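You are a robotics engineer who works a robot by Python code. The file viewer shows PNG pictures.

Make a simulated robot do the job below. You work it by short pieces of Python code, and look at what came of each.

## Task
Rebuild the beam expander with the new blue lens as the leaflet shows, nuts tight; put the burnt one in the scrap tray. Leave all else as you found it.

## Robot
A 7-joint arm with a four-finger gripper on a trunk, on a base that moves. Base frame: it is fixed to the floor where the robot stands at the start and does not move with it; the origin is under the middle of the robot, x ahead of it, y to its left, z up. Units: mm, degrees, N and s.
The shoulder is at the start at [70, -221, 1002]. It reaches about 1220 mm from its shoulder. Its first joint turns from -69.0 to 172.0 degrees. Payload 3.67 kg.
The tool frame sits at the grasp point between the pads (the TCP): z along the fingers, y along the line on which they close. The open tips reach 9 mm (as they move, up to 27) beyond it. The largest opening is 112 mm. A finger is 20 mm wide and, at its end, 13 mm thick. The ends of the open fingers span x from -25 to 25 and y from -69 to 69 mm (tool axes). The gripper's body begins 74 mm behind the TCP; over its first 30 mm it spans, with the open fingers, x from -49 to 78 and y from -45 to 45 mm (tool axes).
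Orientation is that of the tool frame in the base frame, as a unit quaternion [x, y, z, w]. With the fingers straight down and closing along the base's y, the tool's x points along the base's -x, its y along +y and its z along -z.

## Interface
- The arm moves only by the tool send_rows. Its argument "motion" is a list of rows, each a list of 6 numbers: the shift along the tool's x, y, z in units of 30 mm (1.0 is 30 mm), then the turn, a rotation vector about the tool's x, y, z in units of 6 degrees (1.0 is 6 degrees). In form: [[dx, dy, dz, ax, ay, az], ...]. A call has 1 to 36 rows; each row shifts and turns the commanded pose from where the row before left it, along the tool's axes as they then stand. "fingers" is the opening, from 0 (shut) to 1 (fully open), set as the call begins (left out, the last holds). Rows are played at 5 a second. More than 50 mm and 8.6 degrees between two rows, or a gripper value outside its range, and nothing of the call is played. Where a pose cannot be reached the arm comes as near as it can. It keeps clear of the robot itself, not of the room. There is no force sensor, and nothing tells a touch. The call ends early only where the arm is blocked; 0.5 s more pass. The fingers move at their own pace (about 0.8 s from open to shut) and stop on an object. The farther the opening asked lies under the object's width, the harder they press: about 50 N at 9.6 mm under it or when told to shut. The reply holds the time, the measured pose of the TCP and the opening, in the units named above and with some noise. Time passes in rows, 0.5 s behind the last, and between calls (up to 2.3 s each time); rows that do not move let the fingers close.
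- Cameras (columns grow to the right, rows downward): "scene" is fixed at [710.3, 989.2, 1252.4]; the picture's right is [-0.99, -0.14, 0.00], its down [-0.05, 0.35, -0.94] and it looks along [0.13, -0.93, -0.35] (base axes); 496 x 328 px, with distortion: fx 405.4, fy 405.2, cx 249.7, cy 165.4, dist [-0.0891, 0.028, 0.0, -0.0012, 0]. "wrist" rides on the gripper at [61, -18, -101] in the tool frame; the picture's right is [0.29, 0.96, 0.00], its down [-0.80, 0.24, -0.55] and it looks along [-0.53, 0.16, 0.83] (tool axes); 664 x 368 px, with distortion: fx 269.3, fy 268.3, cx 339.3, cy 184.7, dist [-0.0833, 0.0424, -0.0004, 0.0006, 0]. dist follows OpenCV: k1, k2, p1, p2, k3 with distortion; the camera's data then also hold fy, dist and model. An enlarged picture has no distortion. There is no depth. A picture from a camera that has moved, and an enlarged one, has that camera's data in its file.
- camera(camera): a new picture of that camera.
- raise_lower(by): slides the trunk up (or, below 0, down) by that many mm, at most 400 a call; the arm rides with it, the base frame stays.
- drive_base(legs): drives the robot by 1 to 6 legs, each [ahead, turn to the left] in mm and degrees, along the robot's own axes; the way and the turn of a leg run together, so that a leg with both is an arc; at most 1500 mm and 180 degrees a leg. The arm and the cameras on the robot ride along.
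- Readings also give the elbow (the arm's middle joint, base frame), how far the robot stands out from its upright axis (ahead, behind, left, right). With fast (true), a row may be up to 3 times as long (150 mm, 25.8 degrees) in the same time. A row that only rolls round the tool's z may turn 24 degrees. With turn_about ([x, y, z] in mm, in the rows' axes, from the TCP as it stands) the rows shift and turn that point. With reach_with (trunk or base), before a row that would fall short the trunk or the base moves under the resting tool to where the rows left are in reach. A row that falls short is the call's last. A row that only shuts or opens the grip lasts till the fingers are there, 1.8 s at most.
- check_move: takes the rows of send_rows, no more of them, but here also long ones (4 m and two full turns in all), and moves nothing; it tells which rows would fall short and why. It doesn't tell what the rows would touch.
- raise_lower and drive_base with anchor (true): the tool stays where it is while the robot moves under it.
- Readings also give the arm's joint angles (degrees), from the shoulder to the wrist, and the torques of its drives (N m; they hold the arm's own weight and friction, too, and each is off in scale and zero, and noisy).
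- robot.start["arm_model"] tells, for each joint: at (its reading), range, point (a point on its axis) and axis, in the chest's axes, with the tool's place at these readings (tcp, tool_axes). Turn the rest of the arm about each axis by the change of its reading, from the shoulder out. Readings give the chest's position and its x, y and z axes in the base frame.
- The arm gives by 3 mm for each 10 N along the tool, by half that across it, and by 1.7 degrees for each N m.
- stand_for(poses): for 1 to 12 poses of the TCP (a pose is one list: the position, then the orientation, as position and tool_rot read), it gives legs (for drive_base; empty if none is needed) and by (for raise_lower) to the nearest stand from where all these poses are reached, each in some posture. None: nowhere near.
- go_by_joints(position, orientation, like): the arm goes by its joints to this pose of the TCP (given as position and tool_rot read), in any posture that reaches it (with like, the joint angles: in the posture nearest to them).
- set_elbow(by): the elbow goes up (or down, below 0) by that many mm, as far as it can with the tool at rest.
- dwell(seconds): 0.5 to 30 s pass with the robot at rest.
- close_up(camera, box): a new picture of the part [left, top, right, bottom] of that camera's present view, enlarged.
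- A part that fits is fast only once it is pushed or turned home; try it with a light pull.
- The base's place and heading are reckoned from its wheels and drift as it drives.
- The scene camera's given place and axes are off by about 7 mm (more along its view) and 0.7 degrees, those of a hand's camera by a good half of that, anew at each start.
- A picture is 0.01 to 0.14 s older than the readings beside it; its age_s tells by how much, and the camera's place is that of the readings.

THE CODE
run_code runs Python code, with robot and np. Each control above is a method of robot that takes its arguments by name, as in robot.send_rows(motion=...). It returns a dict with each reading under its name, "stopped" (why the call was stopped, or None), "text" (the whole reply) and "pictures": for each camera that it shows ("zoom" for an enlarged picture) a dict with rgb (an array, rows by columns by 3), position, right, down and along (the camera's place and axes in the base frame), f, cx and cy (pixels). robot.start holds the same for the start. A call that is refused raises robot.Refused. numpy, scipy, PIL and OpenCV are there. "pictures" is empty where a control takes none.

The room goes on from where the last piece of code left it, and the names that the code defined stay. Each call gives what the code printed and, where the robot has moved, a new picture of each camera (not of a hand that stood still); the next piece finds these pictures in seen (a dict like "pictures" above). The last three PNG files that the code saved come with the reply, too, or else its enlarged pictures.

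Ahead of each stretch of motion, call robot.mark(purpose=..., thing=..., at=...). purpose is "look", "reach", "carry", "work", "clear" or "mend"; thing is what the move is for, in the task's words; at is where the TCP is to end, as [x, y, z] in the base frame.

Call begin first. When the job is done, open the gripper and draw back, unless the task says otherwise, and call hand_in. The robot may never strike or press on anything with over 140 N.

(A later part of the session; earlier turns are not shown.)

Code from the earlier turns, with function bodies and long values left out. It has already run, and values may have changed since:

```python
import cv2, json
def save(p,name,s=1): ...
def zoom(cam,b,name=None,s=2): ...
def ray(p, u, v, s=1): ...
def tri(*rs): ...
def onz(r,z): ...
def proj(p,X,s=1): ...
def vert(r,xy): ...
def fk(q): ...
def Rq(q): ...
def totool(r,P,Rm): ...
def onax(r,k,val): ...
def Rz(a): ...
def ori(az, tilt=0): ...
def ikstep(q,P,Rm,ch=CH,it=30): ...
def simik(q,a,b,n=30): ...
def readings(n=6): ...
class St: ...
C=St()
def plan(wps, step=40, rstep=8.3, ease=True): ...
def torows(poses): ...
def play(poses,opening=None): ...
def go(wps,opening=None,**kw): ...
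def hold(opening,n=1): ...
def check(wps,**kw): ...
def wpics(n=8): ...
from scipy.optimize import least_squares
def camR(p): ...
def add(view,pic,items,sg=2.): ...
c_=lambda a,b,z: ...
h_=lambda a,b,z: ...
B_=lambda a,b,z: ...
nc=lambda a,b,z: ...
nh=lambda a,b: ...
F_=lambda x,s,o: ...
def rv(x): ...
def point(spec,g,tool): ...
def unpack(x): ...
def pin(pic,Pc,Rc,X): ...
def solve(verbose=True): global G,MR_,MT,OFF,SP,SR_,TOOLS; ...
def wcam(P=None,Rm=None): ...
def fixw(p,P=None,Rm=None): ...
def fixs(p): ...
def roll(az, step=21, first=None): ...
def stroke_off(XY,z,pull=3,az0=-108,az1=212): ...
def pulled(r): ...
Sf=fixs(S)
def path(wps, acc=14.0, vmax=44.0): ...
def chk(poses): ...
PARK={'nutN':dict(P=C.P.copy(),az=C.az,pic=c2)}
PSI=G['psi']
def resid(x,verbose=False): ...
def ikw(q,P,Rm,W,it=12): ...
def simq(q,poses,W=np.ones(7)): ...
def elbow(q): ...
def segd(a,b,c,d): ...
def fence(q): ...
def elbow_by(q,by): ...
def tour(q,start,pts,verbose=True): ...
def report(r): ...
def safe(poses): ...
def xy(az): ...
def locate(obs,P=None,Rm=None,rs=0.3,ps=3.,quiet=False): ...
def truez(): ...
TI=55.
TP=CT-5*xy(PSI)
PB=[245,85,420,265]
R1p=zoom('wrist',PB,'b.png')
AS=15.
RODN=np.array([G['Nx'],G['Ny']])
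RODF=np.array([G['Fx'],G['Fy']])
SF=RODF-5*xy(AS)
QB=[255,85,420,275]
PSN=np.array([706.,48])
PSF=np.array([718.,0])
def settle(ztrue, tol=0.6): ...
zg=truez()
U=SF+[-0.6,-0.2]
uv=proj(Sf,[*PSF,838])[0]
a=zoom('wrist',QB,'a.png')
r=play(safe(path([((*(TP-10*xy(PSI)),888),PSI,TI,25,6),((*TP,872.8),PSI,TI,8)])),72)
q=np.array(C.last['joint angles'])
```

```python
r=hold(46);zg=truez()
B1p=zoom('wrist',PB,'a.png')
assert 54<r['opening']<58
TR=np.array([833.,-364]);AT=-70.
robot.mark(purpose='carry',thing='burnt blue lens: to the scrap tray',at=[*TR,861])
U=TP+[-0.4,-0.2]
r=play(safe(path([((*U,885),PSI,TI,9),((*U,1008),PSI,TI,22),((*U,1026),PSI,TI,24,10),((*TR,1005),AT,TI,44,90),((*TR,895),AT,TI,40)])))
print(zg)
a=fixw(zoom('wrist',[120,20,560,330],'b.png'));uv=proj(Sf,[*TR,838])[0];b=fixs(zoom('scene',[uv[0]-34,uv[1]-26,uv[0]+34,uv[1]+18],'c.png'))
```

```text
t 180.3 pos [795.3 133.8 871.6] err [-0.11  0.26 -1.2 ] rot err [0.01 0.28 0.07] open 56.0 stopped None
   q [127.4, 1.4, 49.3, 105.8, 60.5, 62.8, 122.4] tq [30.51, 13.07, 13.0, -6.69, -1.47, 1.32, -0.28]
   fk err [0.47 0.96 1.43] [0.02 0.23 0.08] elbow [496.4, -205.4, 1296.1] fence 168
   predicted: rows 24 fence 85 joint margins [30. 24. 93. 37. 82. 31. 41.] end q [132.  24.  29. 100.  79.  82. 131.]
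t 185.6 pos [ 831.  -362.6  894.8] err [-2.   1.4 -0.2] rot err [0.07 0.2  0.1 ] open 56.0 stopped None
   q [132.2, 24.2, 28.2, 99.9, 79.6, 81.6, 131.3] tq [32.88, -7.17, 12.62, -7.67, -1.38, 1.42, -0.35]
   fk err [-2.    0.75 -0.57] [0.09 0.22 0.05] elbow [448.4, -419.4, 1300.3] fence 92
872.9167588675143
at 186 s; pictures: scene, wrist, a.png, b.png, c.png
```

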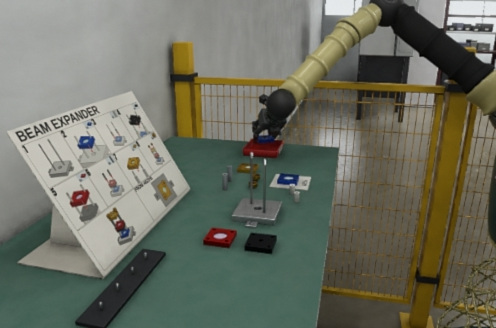

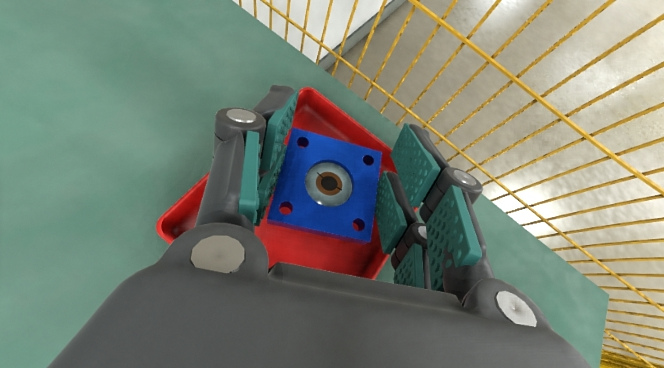

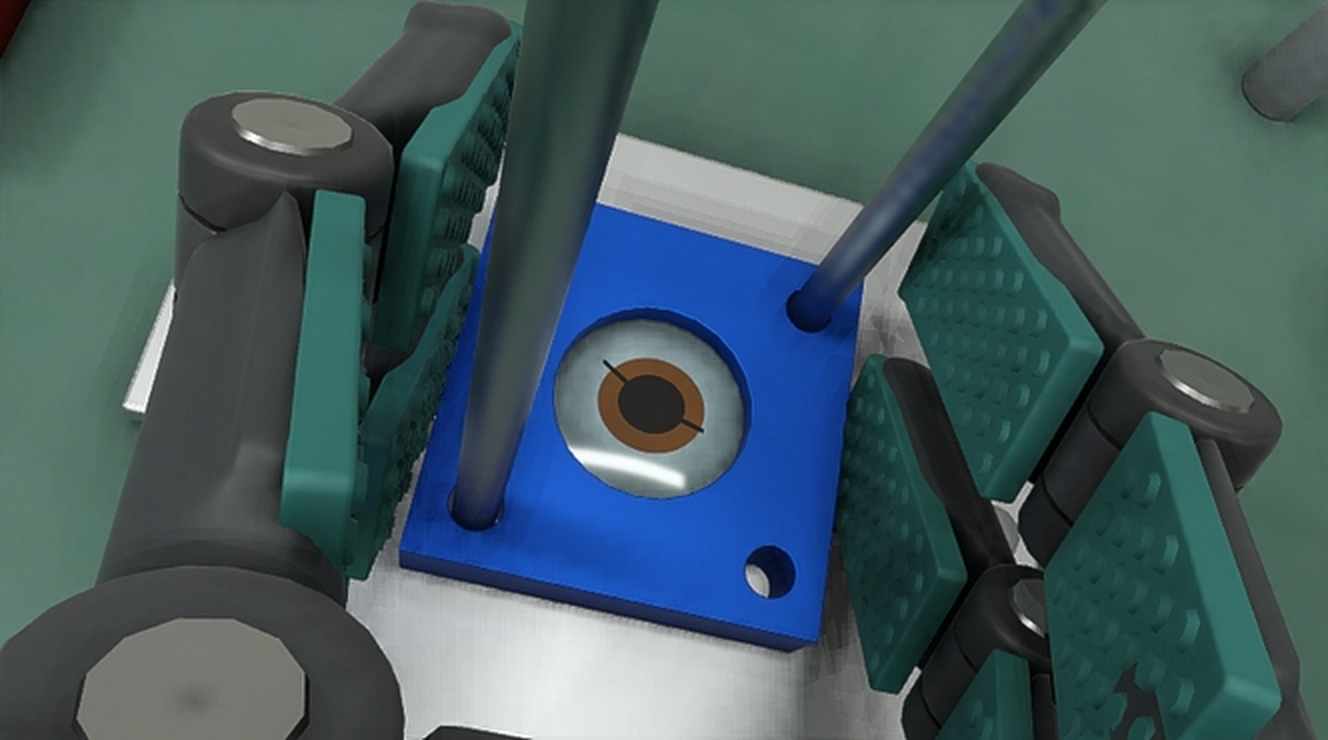

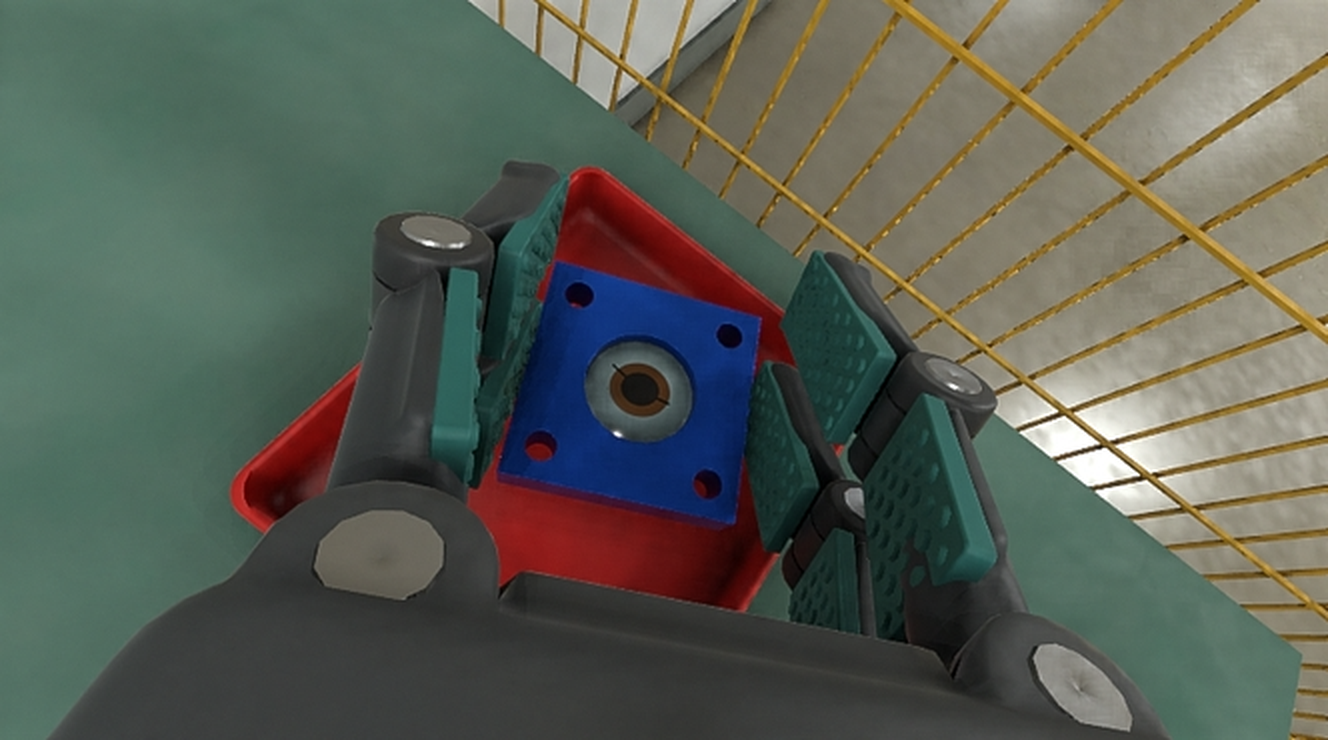

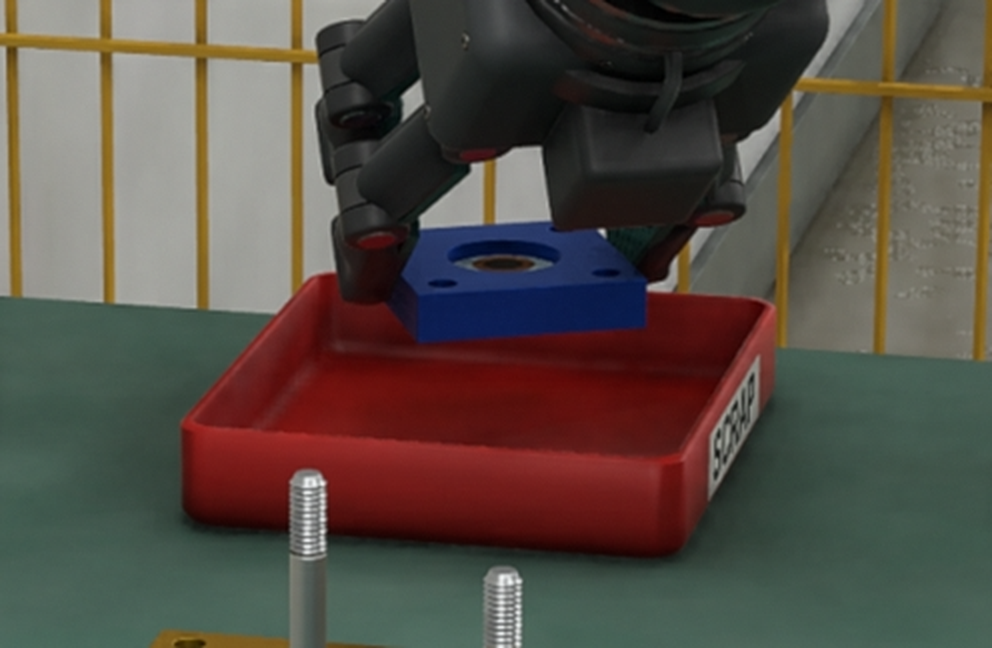

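```python
a=fixw(a,C.P+[-2,1,-0.4],C.R)
Tm=Rz(PSI)[:2,:2]
for u,v in [(588,167),(232,492),(360,365),(780,315),(752,605),(782,555)]:
    X=onz(ray(a,u,v,2),843);print(X,Tm.T@(X[:2]-(C.P[:2]+[-2,1])))
for y in (-45,45):
    for x,z in ((-25,24),(-25,-5),(-5,24)):
        X=C.R@np.array([x,y,z]);print('finger',Tm.T@X[:2],X[2])
```

```text
[ 886.68 -435.3   843.  ] [ 63.25 -65.78]
[ 901.01 -300.68  843.  ] [62.78 69.6 ]
[ 898.65 -341.82  843.  ] [64.93 28.45]
[ 808.38 -427.37  843.  ] [-15.45 -66.46]
[ 776.73 -343.34  843.  ] [-56.09  13.61]
[ 774.96 -359.63  843.  ] [-56.08  -2.77]
finger [42.71 15.15] -34.244635579649895
finger [32.19 36.45] -17.610918925469562
finger [47.78  4.86] -17.861594693870064
finger [-38.   -24.69] -34.244635579649895
finger [-48.51  -3.39] -17.610918925469562
finger [-32.92 -34.98] -17.861594693870064
at 186 s; pictures: none, as the robot has not moved
```

```python
TR=TR+[4,-0.5]
r=play(safe(path([((*TR,880),AT,TI,15,3),((*TR,868),AT,TI,10),((*TR,859.8),AT,TI,4)])))
print(truez())
a=fixw(zoom('wrist',PB,'b.png'));b=fixs(zoom('scene',[uv[0]-34,uv[1]-26,uv[0]+34,uv[1]+18],'c.png'))
```

```text
predicted: rows 6 fence 93 joint margins [ 38.  47. 119.  45.  85.  34.  38.] end q [129.  24.  28.  99.  78.  80. 134.]
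t 187.1 pos [ 835.9 -363.7  860.3] err [-1.1  0.8  0.5] rot err [0.24 0.08 0.19] open 56.0 stopped None
   q [129.4, 23.6, 27.8, 99.1, 78.3, 80.5, 133.4] tq [31.37, -7.29, 12.26, -6.39, -0.91, 0.99, -0.3]
   fk err [-0.65  1.58  1.98] [0.12 0.09 0.07] elbow [464.3, -414.7, 1282.2] fence 97
861.0387464970383
at 187 s; pictures: scene, wrist, b.png, c.png
```

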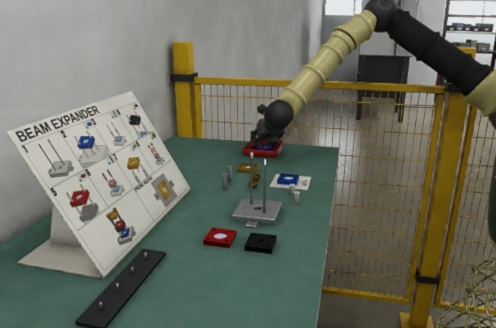

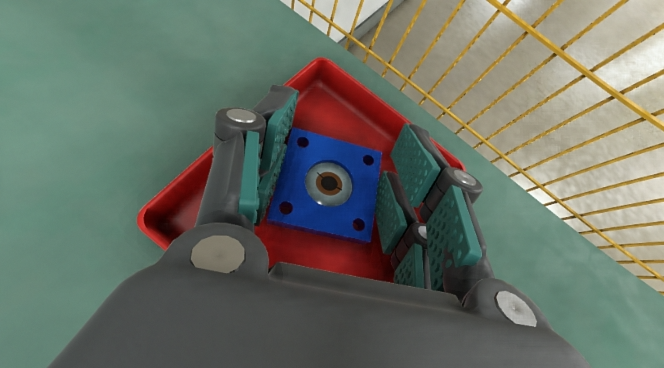

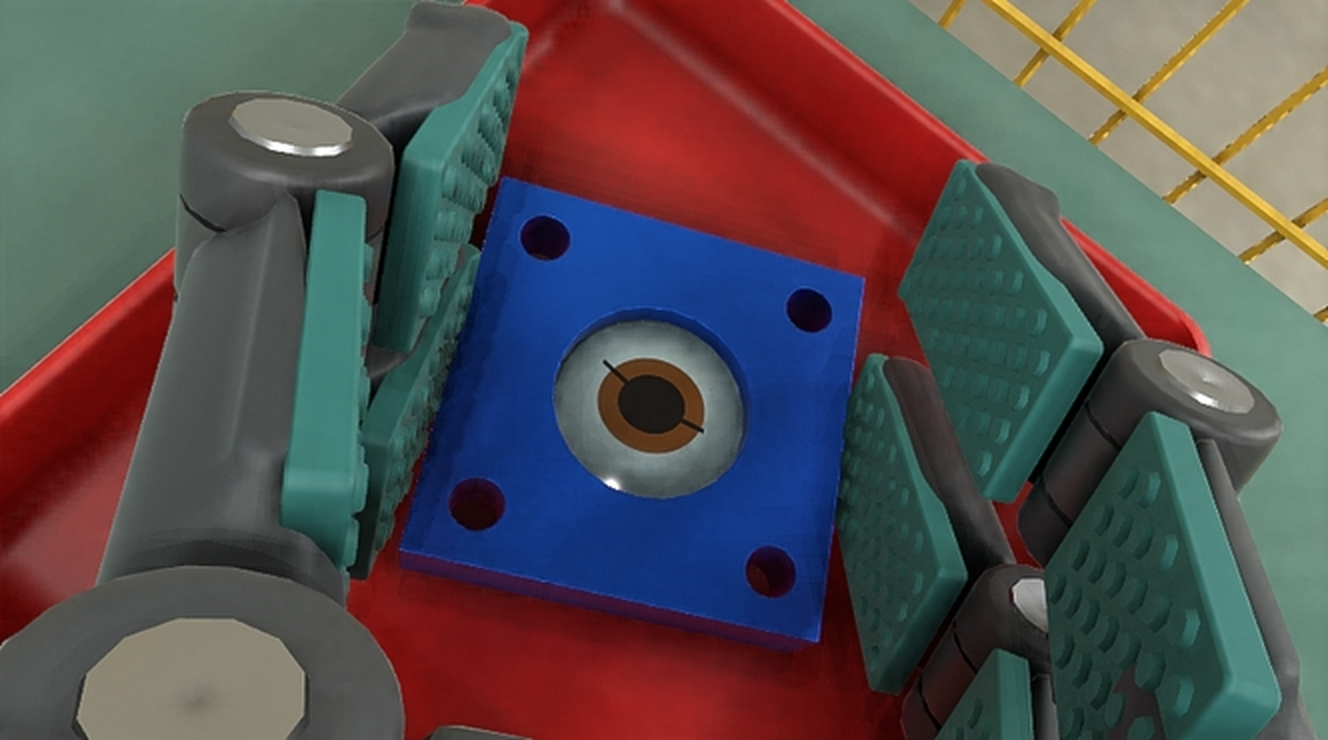

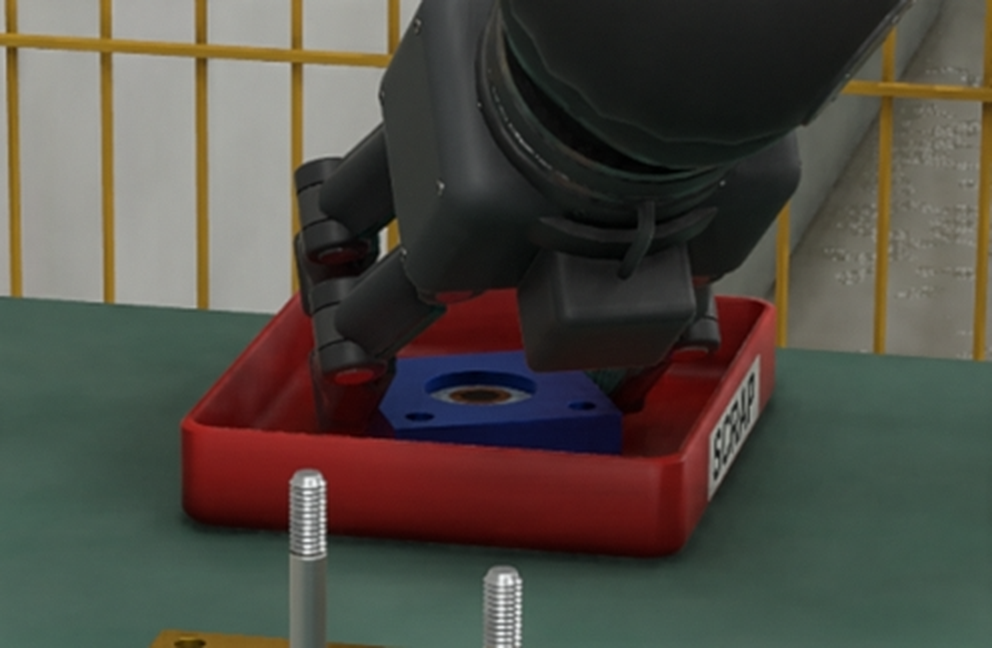

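```python
robot.mark(purpose='clear',thing='burnt blue lens',at=[*TR,900])
r=hold(68)
NL=np.array([G['nx'],G['ny']])-5*xy(G['npsi'])
robot.mark(purpose='reach',thing='new blue lens',at=[*NL,859])
r=play(safe(path([((*TR,890),AT,TI,20,5),((*TR,950),AT,TI,35,40),((*(NL-10*xy(PSI)),935),PSI,TI,44,30),((*NL,874),PSI,TI,30,5),((*NL,859),PSI,TI,6)])))
N0=zoom('wrist',PB,'b.png');uv=proj(Sf,[*NL,838])[0];b=fixs(zoom('scene',[uv[0]-30,uv[1]-22,uv[0]+30,uv[1]+18],'c.png'));t=zoom('scene',[230,128,300,168],'a.png')
```

```text
t 187.8 pos [ 835.5 -364.3  859.7] err [-1.5  0.2 -0.1] rot err [0.24 0.08 0.19] open 68.0 stopped None
   q [129.3, 23.7, 27.8, 99.1, 78.3, 80.5, 133.5] tq [33.59, -7.91, 11.42, -7.37, -1.46, 1.46, -0.27]
   fk err [-0.94  0.97  0.22] [ 0.21  0.12 -0.05] elbow [462.5, -413.0, 1281.4] fence 97
   predicted: rows 16 fence 84 joint margins [ 28.  45. 107.  16.  84.  33.  39.] end q [134.  22.  39. 128.  44.  62. 128.]
t 191.5 pos [730.3 -80.9 859.5] err [-1.14  0.15  0.5 ] rot err [-0.03  0.38 -0.09] open 68.0 stopped None
   q [133.5, 21.8, 39.0, 127.8, 45.0, 62.4, 127.5] tq [27.29, -1.67, 13.58, -5.16, -1.48, 1.34, -0.31]
   fk err [-1.63  0.33  1.82] [-0.12  0.32 -0.1 ] elbow [446.2, -391.8, 1320.4] fence 102
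at 191 s; pictures: scene, wrist, b.png, c.png, a.png
```

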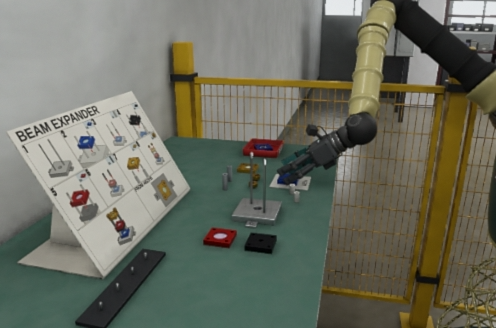

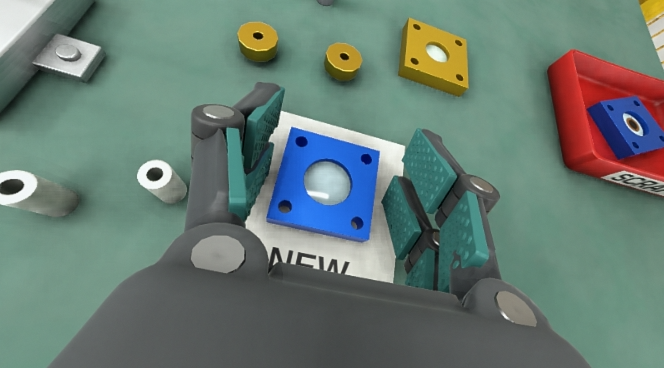

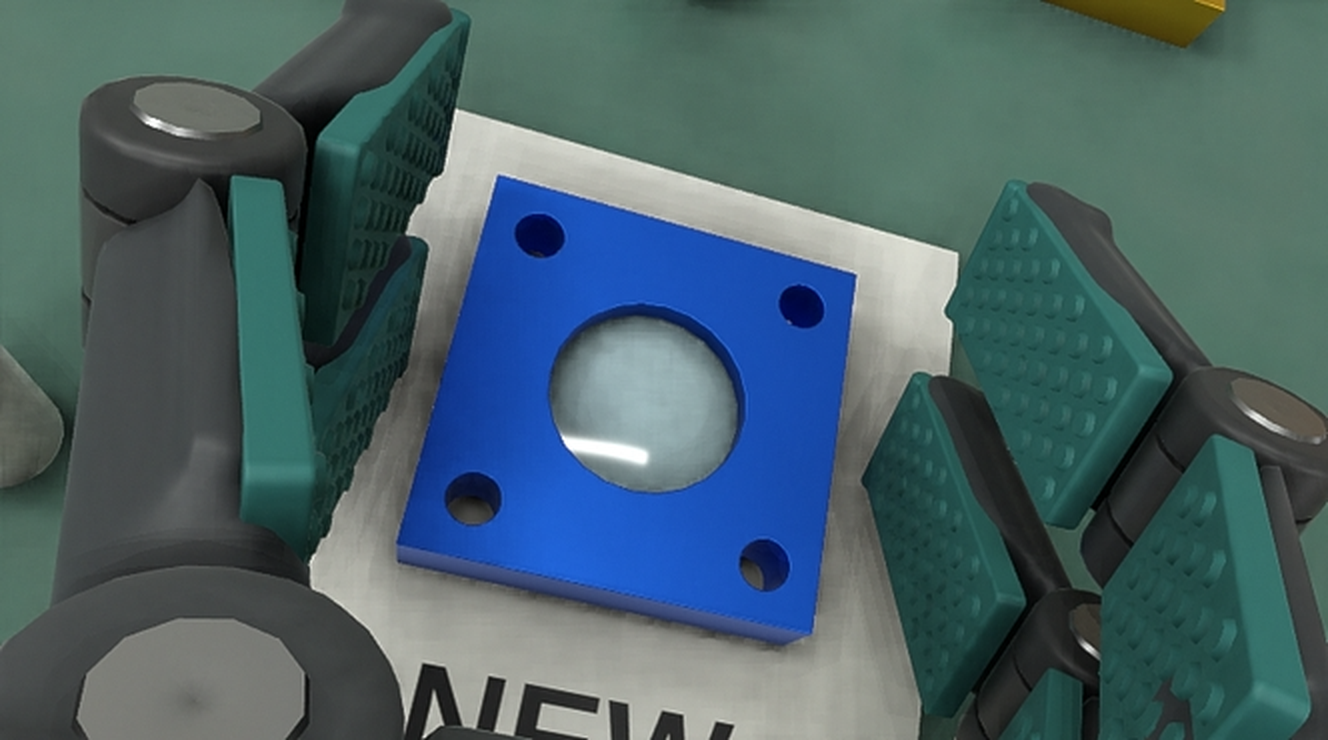

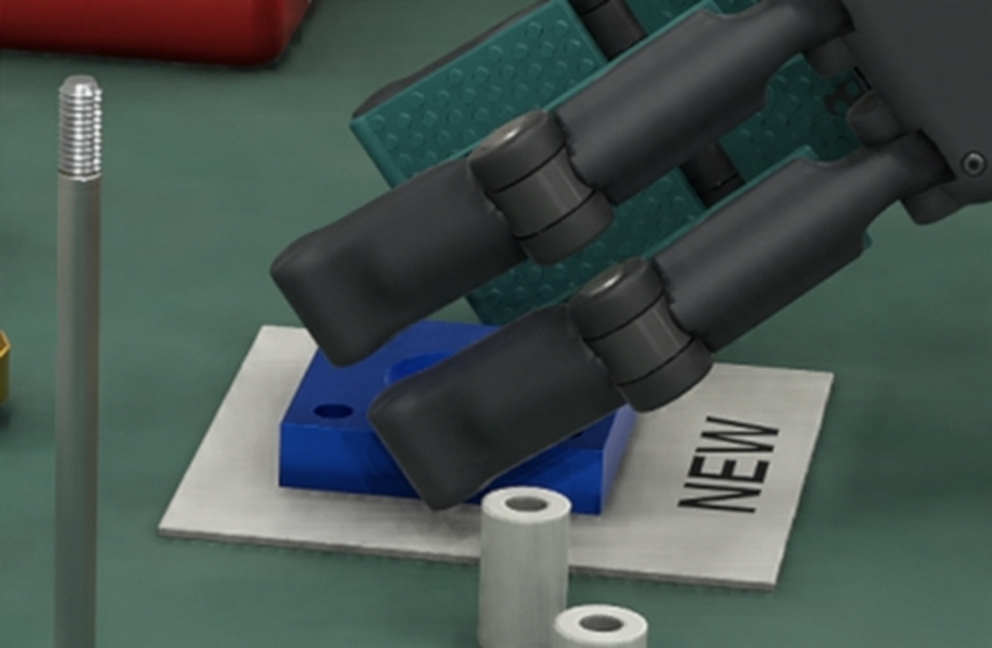

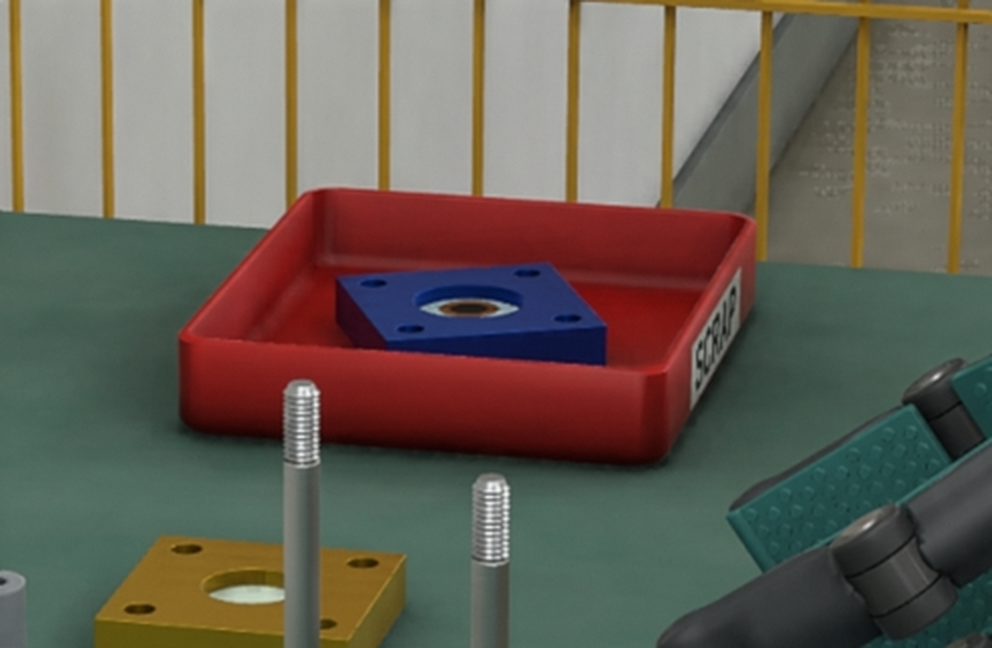

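```python
r=hold(46)
N1=zoom('wrist',PB,'a.png')
def inhand(pic,pts,R_nom,P_nom=None):
    # pts: list of (local xyz with z=0 at the plate's top, u, v); result in levelled hand axes (h, lateral, v) from the TCP
    Pc=R_nom@MT;Rc=R_nom@MR_
    def f(x): return np.r_[np.concatenate([(pin(pic,Pc,Rc,x[:3]+rv(x[3:])@np.array(p,float))-[u,v])/1.5 for p,u,v in pts]),x[3:]/[0.5,1.0,0.7]]
    o=least_squares(f,np.r_[5,0,-25,0,0,0.]);print('in hand',o.x,'res',(o.fun[:-3]*1.5).round(1));return o.x
def holefit(pic,u,v,rad,s=2):
    # sub-pixel ellipse through the strongest radial edges round (u,v) (saved-picture pixels)
    im=cv2.GaussianBlur(pic['rgb'].astype(np.float32),(0,0),0.7);c=np.array([u,v],float);pts=[]
    rr=np.arange(rad*0.7,rad*1.3,0.25)
    for a_ in np.radians(np.arange(0,360,6)):
        X=((c[0]+rr*np.cos(a_)+0.5)/s-0.5).astype(np.float32);Y=((c[1]+rr*np.sin(a_)+0.5)/s-0.5).astype(np.float32)
        pr=cv2.remap(im,X[None],Y[None],cv2.INTER_CUBIC)[0];g=np.linalg.norm(np.gradient(pr,axis=0),axis=1);k=g.argmax();pts.append(c+rr[k]*np.array([np.cos(a_),np.sin(a_)]))
    pts=np.array(pts,np.float32)
    for _ in range(4):
        (cx,cy),(A,B),an=cv2.fitEllipse(pts);Rr=Rz(an)[:2,:2];q=(pts-[cx,cy])@Rr;e=np.abs(np.hypot(q[:,0]/A*2,q[:,1]/B*2)-1);pts=pts[e<=max(np.percentile(e,85),0.02)]
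    return cx,cy
HP={(1,1):(544,237,23.5),(1,-1):(809,308,22),(-1,1):(477,504,27),(-1,-1):(772,570,26)}
def plate_inhand(pic,shift=(0,0),HP=HP,R_nom=None):
    pts=[]
    for (a_,b_),(u,v,rad) in HP.items():
        c=holefit(pic,u+shift[0],v+shift[1],rad);c=holefit(pic,*c,rad);pts.append(((20*a_,20*b_,0),*c))
    print([np.round(p[1:],1) for p in pts]);return inhand(pic,pts,ori(0,TI) if R_nom is None else R_nom)
print('red');IR=plate_inhand(R1p)
print('new');IN=plate_inhand(N1,(-1,-4))
```

```text
t 192.0 pos [730.  -80.8 859.5] err [-1.44  0.25  0.5 ] rot err [-0.08  0.39  0.02] open 56.1 stopped None
   q [133.4, 21.8, 39.1, 127.7, 45.0, 62.5, 127.5] tq [27.05, -2.12, 12.85, -5.23, -1.33, 1.24, -0.22]
   fk err [-0.89  0.85  1.92] [-0.08  0.25 -0.17] elbow [444.2, -395.3, 1318.3] fence 102
red
[array([543.7, 236.4]), array([809.6, 307.6]), array([476.6, 503.9]), array([773.5, 570.4])]
in hand [  5.6    0.15 -24.26  -0.04   0.1    0.17] res [-0.1 -0.1  0.1  0.1  0.2 -0.1 -0.1  0.1]
new
[array([544.7, 233.4]), array([806.5, 305.1]), array([478.5, 497.2]), array([769.6, 563.8])]
in hand [  7.03   0.14 -26.25   0.08  -0.18   0.05] res [-0.1  0.4  0.2 -0.  -0.2 -0.2  0.1 -0.1]
at 192 s; pictures: scene, wrist, a.png
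```

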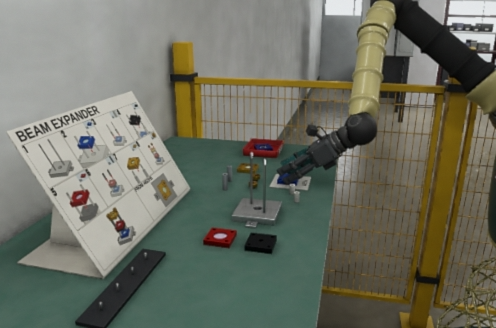

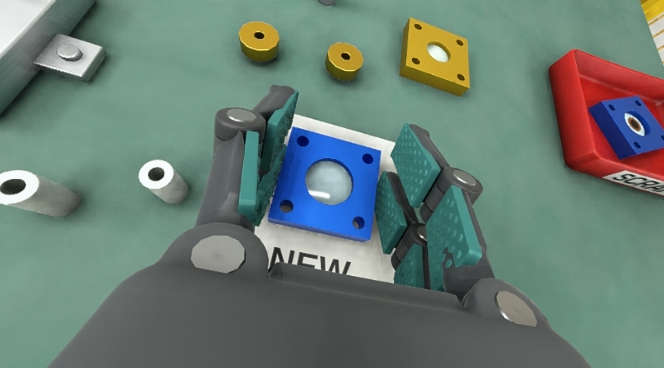

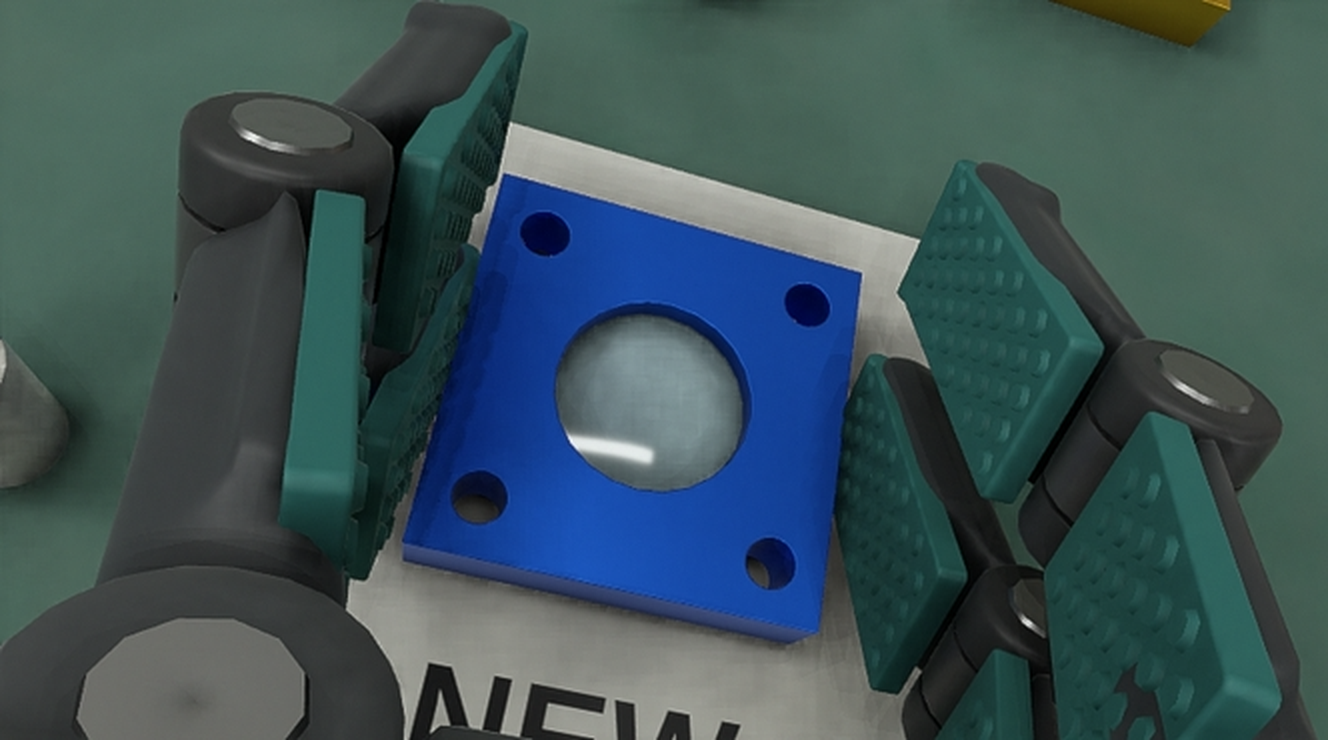

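```python
def tgt(I,cen,az): return np.array(cen)-Rz(az)[:2,:2]@I[:2]
CT=(RODN+RODF)/2
TB=tgt(IN,CT,PSI)+[0.5,-0.1];ZH=G['rod']+3.8+11.9-IN[2]
print(TB,ZH)
robot.mark(purpose='carry',thing='new blue lens: onto the rods',at=[*TB,873])
r=play(safe(path([((*NL,880),PSI,TI,20,5),((*NL,1030),PSI,TI,44,90),((*TB,1032),PSI,TI,44,14),((*TB,ZH),PSI,TI,8)])))
H=zoom('wrist',PB,'a.png');H2=zoom('wrist',[262,190,322,250],'b.png');Hs=fixs(zoom('scene',[232,130,292,175],'c.png'))
```

```text
[793.9 133.5] 1007.6229310905074
   predicted: rows 13 fence 85 joint margins [23. 26. 96. 16. 89. 53. 45.] end q [139.   3.  51. 104.  74.  59. 112.]
t 195.2 pos [ 795.6  134.1 1006. ] err [ 1.7   0.6  -1.62] rot err [-0.03  0.38 -0.09] open 56.1 stopped None
   q [138.5, 3.1, 51.4, 103.9, 73.9, 59.5, 111.3] tq [29.78, 15.13, 12.54, -8.84, -1.65, 1.07, -0.32]
   fk err [ 0.31 -0.2   0.51] [-0.09  0.29 -0.14] elbow [433.1, -222.5, 1376.5] fence 165
at 195 s; pictures: scene, wrist, a.png, b.png, c.png
```

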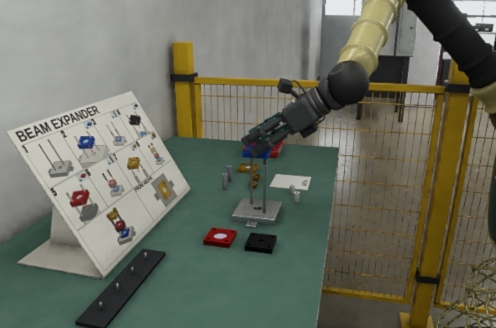

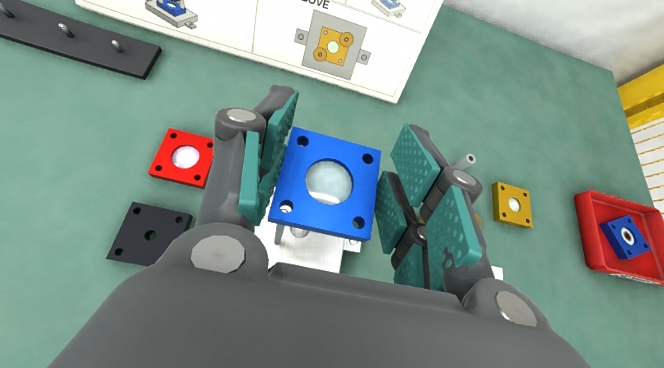

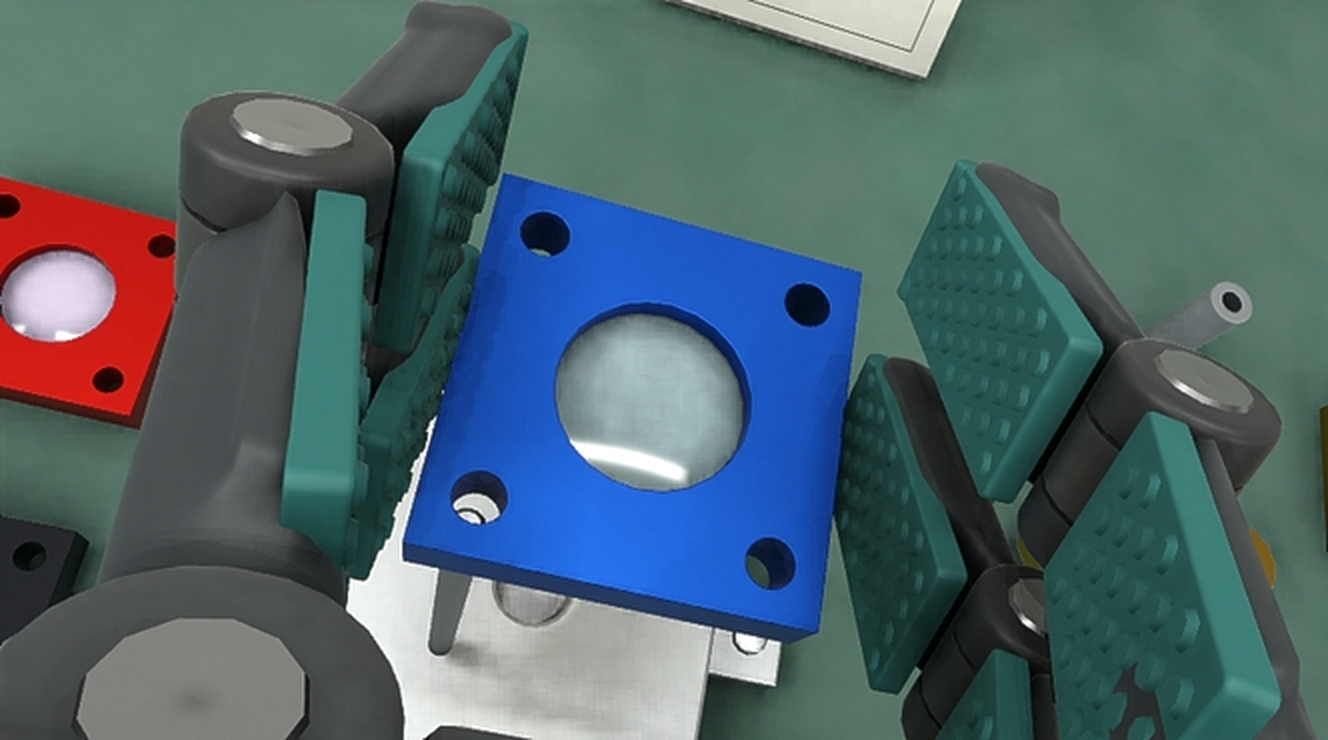

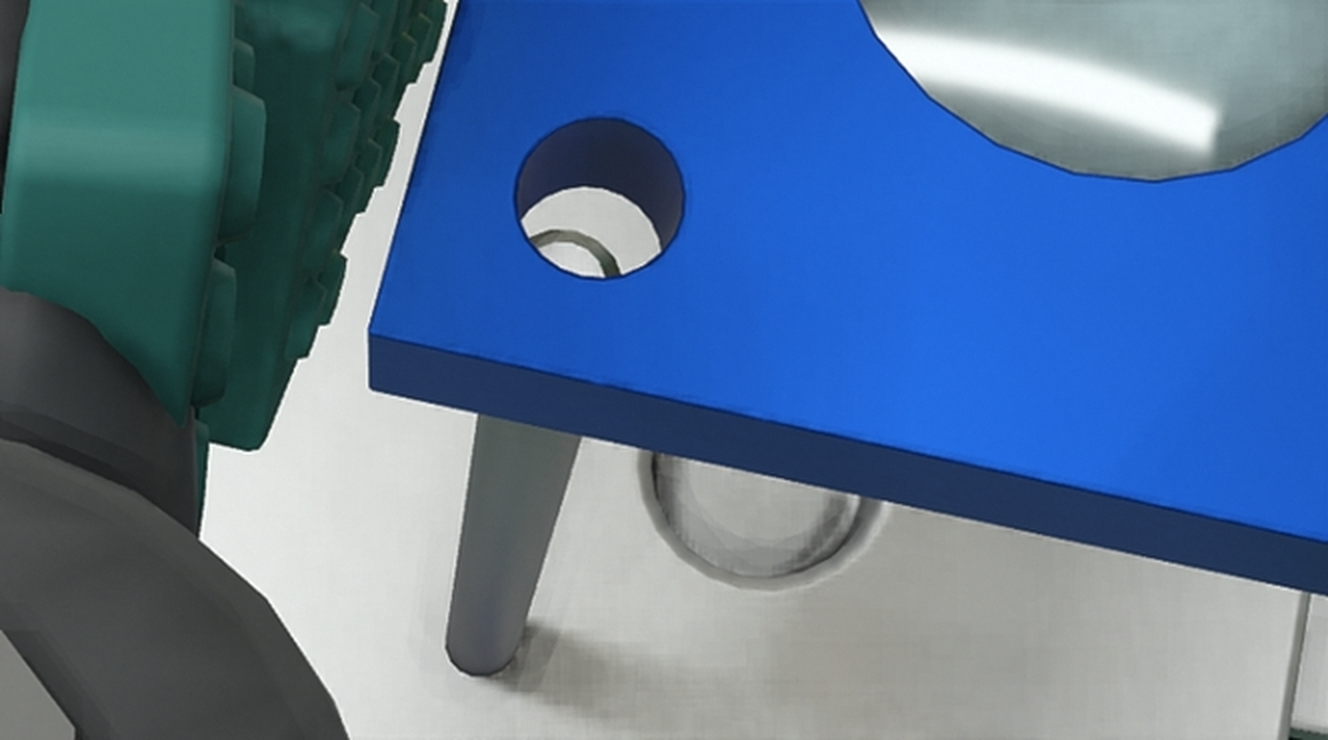

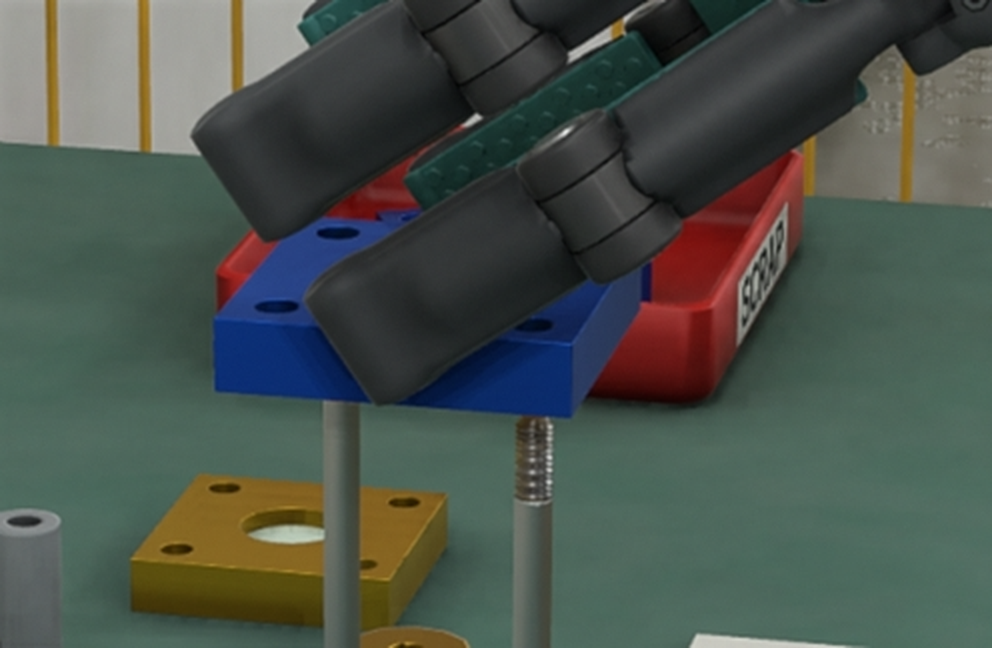

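```python
def lineup(I,az,R_nom,sobs,wobs,zguess):
    # solves the plate's true centre (top face) from scene points on the plate and wrist points of fixed things
    def f(x):
        Rp=rv([0,0,x[3]])@Rz(az)@rv(I[3:]);res=[]
        for pic,p,u,v in sobs: res+=list((pin(pic,SP,SR_,x[:3]+Rp@np.array(p,float))-[u,v])/1.5)
        Rh=rv([x[4],x[5],x[3]])@Rz(az);P=x[:3]-Rh@I[:3];Rt=Rh@R_nom
        for pic,X,u,v,sg in wobs: res+=list((pin(pic,P+Rt@MT,Rt@MR_,np.array(X,float))-[u,v])/sg)
        return np.r_[res,x[3:]/0.25]
    o=least_squares(f,np.r_[CT,zguess,0,0,0]);sd=np.sqrt(np.diag(np.linalg.inv(o.jac.T@o.jac)))
    print('centre - wanted',o.x[:2]-CT,'top z',o.x[2],'rot',o.x[3:],'sd',sd,'res',o.fun.round(1));return o.x
RNt=[*RODN,G['rod']];RFt=[*RODF,G['rod']];W_=27.87
so=[(Hs,(W_,W_,0),215,318),(Hs,(-W_,W_,0),574,343),(Hs,(W_,W_,-11.8),215,390),(Hs,(-W_,W_,-11.8),572,417),(Hs,(20,20,0),277,306),(Hs,(20,-20,0),338,232)]
x=lineup(IN,PSI,ori(0,TI),so,[(H2,RNt,563,285,5),(H2,[*RODN,G['bb']],481,644,4)],981)
print(proj(Hs,[[*RODN,G['rod']-12.5],[*RODF,930]],2))
```

```text
centre - wanted [ 0.4  -0.56] top z 979.9847188778615 rot [ 0.05 -0.13  0.04] sd [0.1  0.24 0.13 0.18 0.14 0.12] res [-0.1 -0.7 -0.8 -0.1  0.2  0.2 -0.2  0.1  0.2 -0.3 -0.1  0.5 -0.1 -1.1  0.3  0.2  0.2 -0.5  0.1]
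[[532.8  491.42]
 [341.04 528.23]]
at 195 s; pictures: none, as the robot has not moved
```

```python
def entered(tol=2.2):
    d=truez()-C.P[2];print('z above command',round(d,2));return d<tol and not C.last['stopped']
T1=TB+[-0.4,0.55]
r=play(safe(path([((*T1,ZH-1),PSI,TI,1.5),((*T1,ZH-9),PSI,TI,3)])))
ok=entered()
H=zoom('wrist',PB,'a.png');I2=plate_inhand(H,(-1,-4))
Hs=fixs(zoom('scene',[232,130,292,175],'c.png'))
```

```text
predicted: rows 4 fence 165 joint margins [32. 26. 96. 40. 91. 56. 59.] end q [138.   3.  51. 104.  73.  59. 113.]
t 196.3 pos [795.2 134.1 997.9] err [ 1.7   0.05 -0.72] rot err [-0.03  0.38 -0.09] open 56.1 stopped None
   q [137.9, 2.8, 51.2, 104.1, 73.1, 59.6, 112.2] tq [28.37, 13.98, 12.3, -9.17, -1.56, 1.06, -0.34]
   fk err [0.41 0.05 0.35] [-0.12  0.29 -0.13] elbow [437.7, -219.4, 1374.3] fence 166
z above command -0.19
[array([544.6, 233. ]), array([806.5, 304.7]), array([478.6, 495.7]), array([769.7, 562.9])]
in hand [  7.17   0.16 -26.3    0.07   0.04   0.  ] res [ 0.2  0.2  0.2 -0.1 -0.3  0.1 -0.  -0.2]
at 196 s; pictures: scene, wrist, a.png, c.png
```

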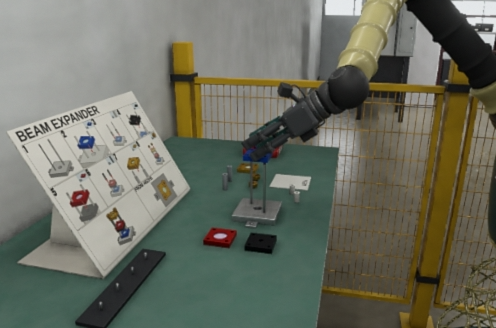

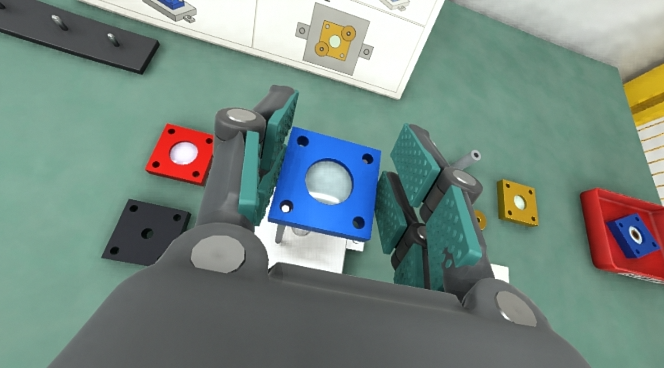

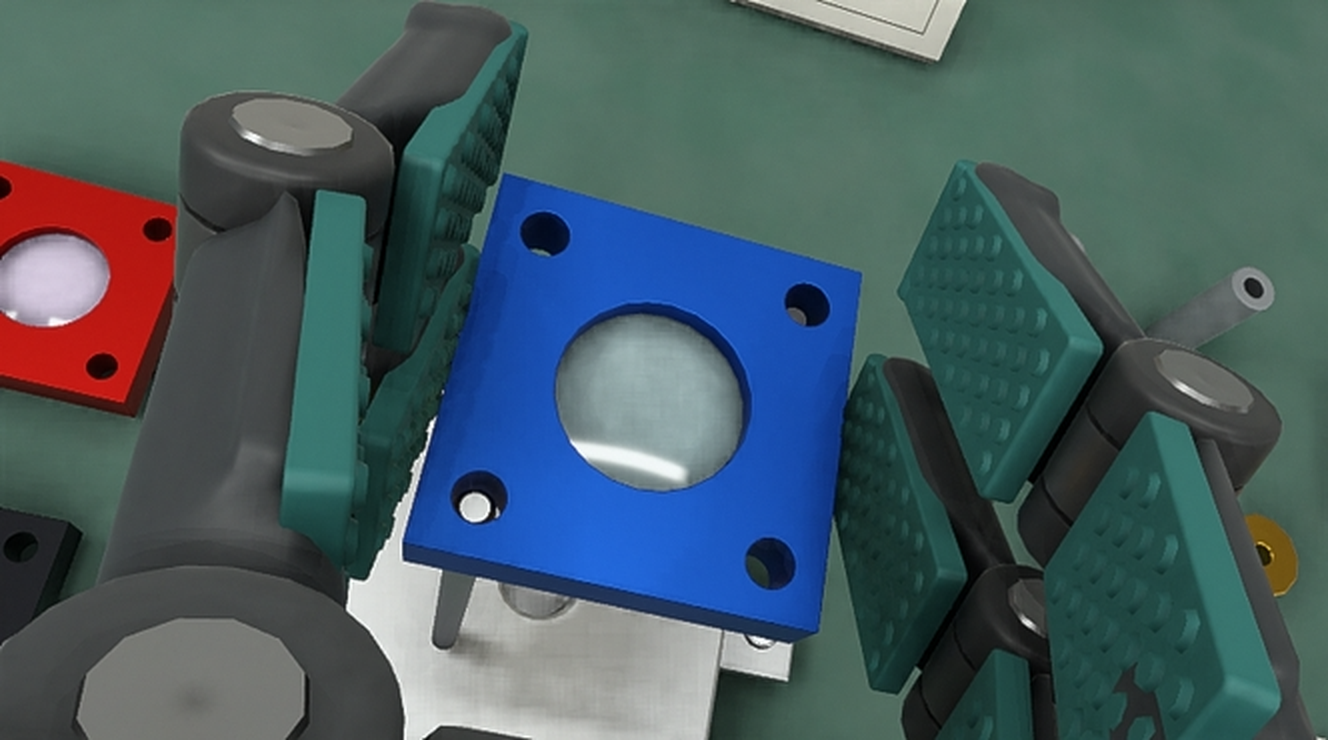

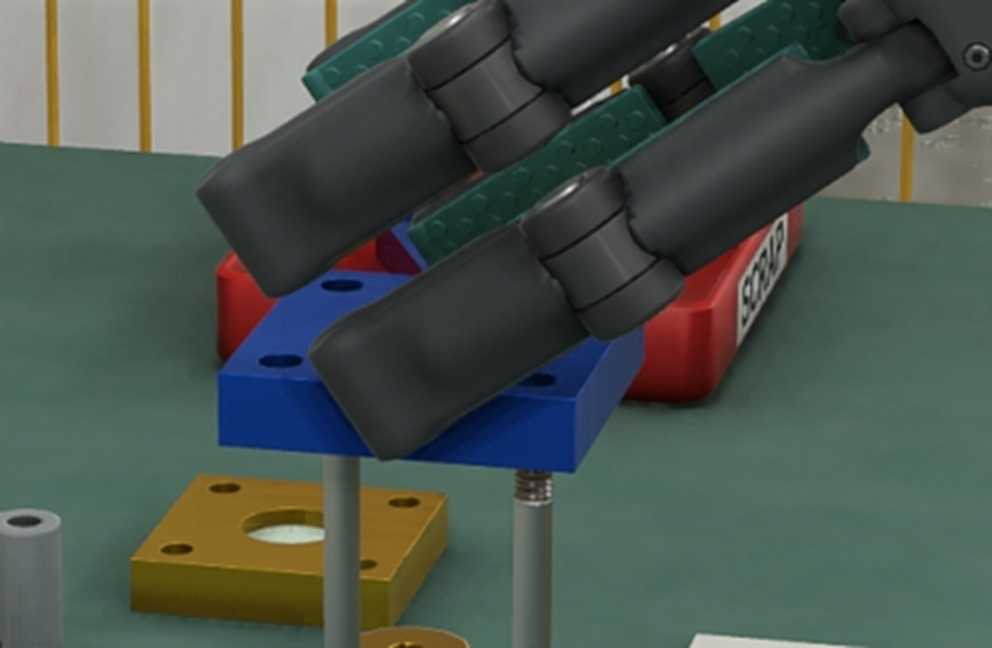

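```python
T2=tgt(IN,CT,PSI)+[0.4,-0.1]
r=play(safe(path([((*T1,985),PSI,TI,8),((*T2,884),PSI,TI,16),((*T2,871.6),PSI,TI,4)])))
print(truez())
H=zoom('wrist',PB,'a.png');Hs=fixs(zoom('scene',[232,180,292,225],'c.png'))
```

```text
predicted: rows 13 fence 166 joint margins [32. 22. 96. 38. 92. 55. 47.] end q [130.  -1.  46. 106.  62.  60. 125.]
t 199.1 pos [794.  134.2 873.6] err [0.2 0.7 2. ] rot err [-0.08  0.39  0.02] open 56.1 stopped None
   q [129.9, -0.9, 46.6, 106.1, 62.1, 60.1, 124.6] tq [28.44, 13.15, 11.54, -5.72, -0.93, 0.99, -0.25]
   fk err [-0.85  0.05  2.44] [-0.11  0.24 -0.15] elbow [485.8, -186.9, 1315.3] fence 172
873.8218039725164
at 199 s; pictures: scene, wrist, a.png, c.png
```

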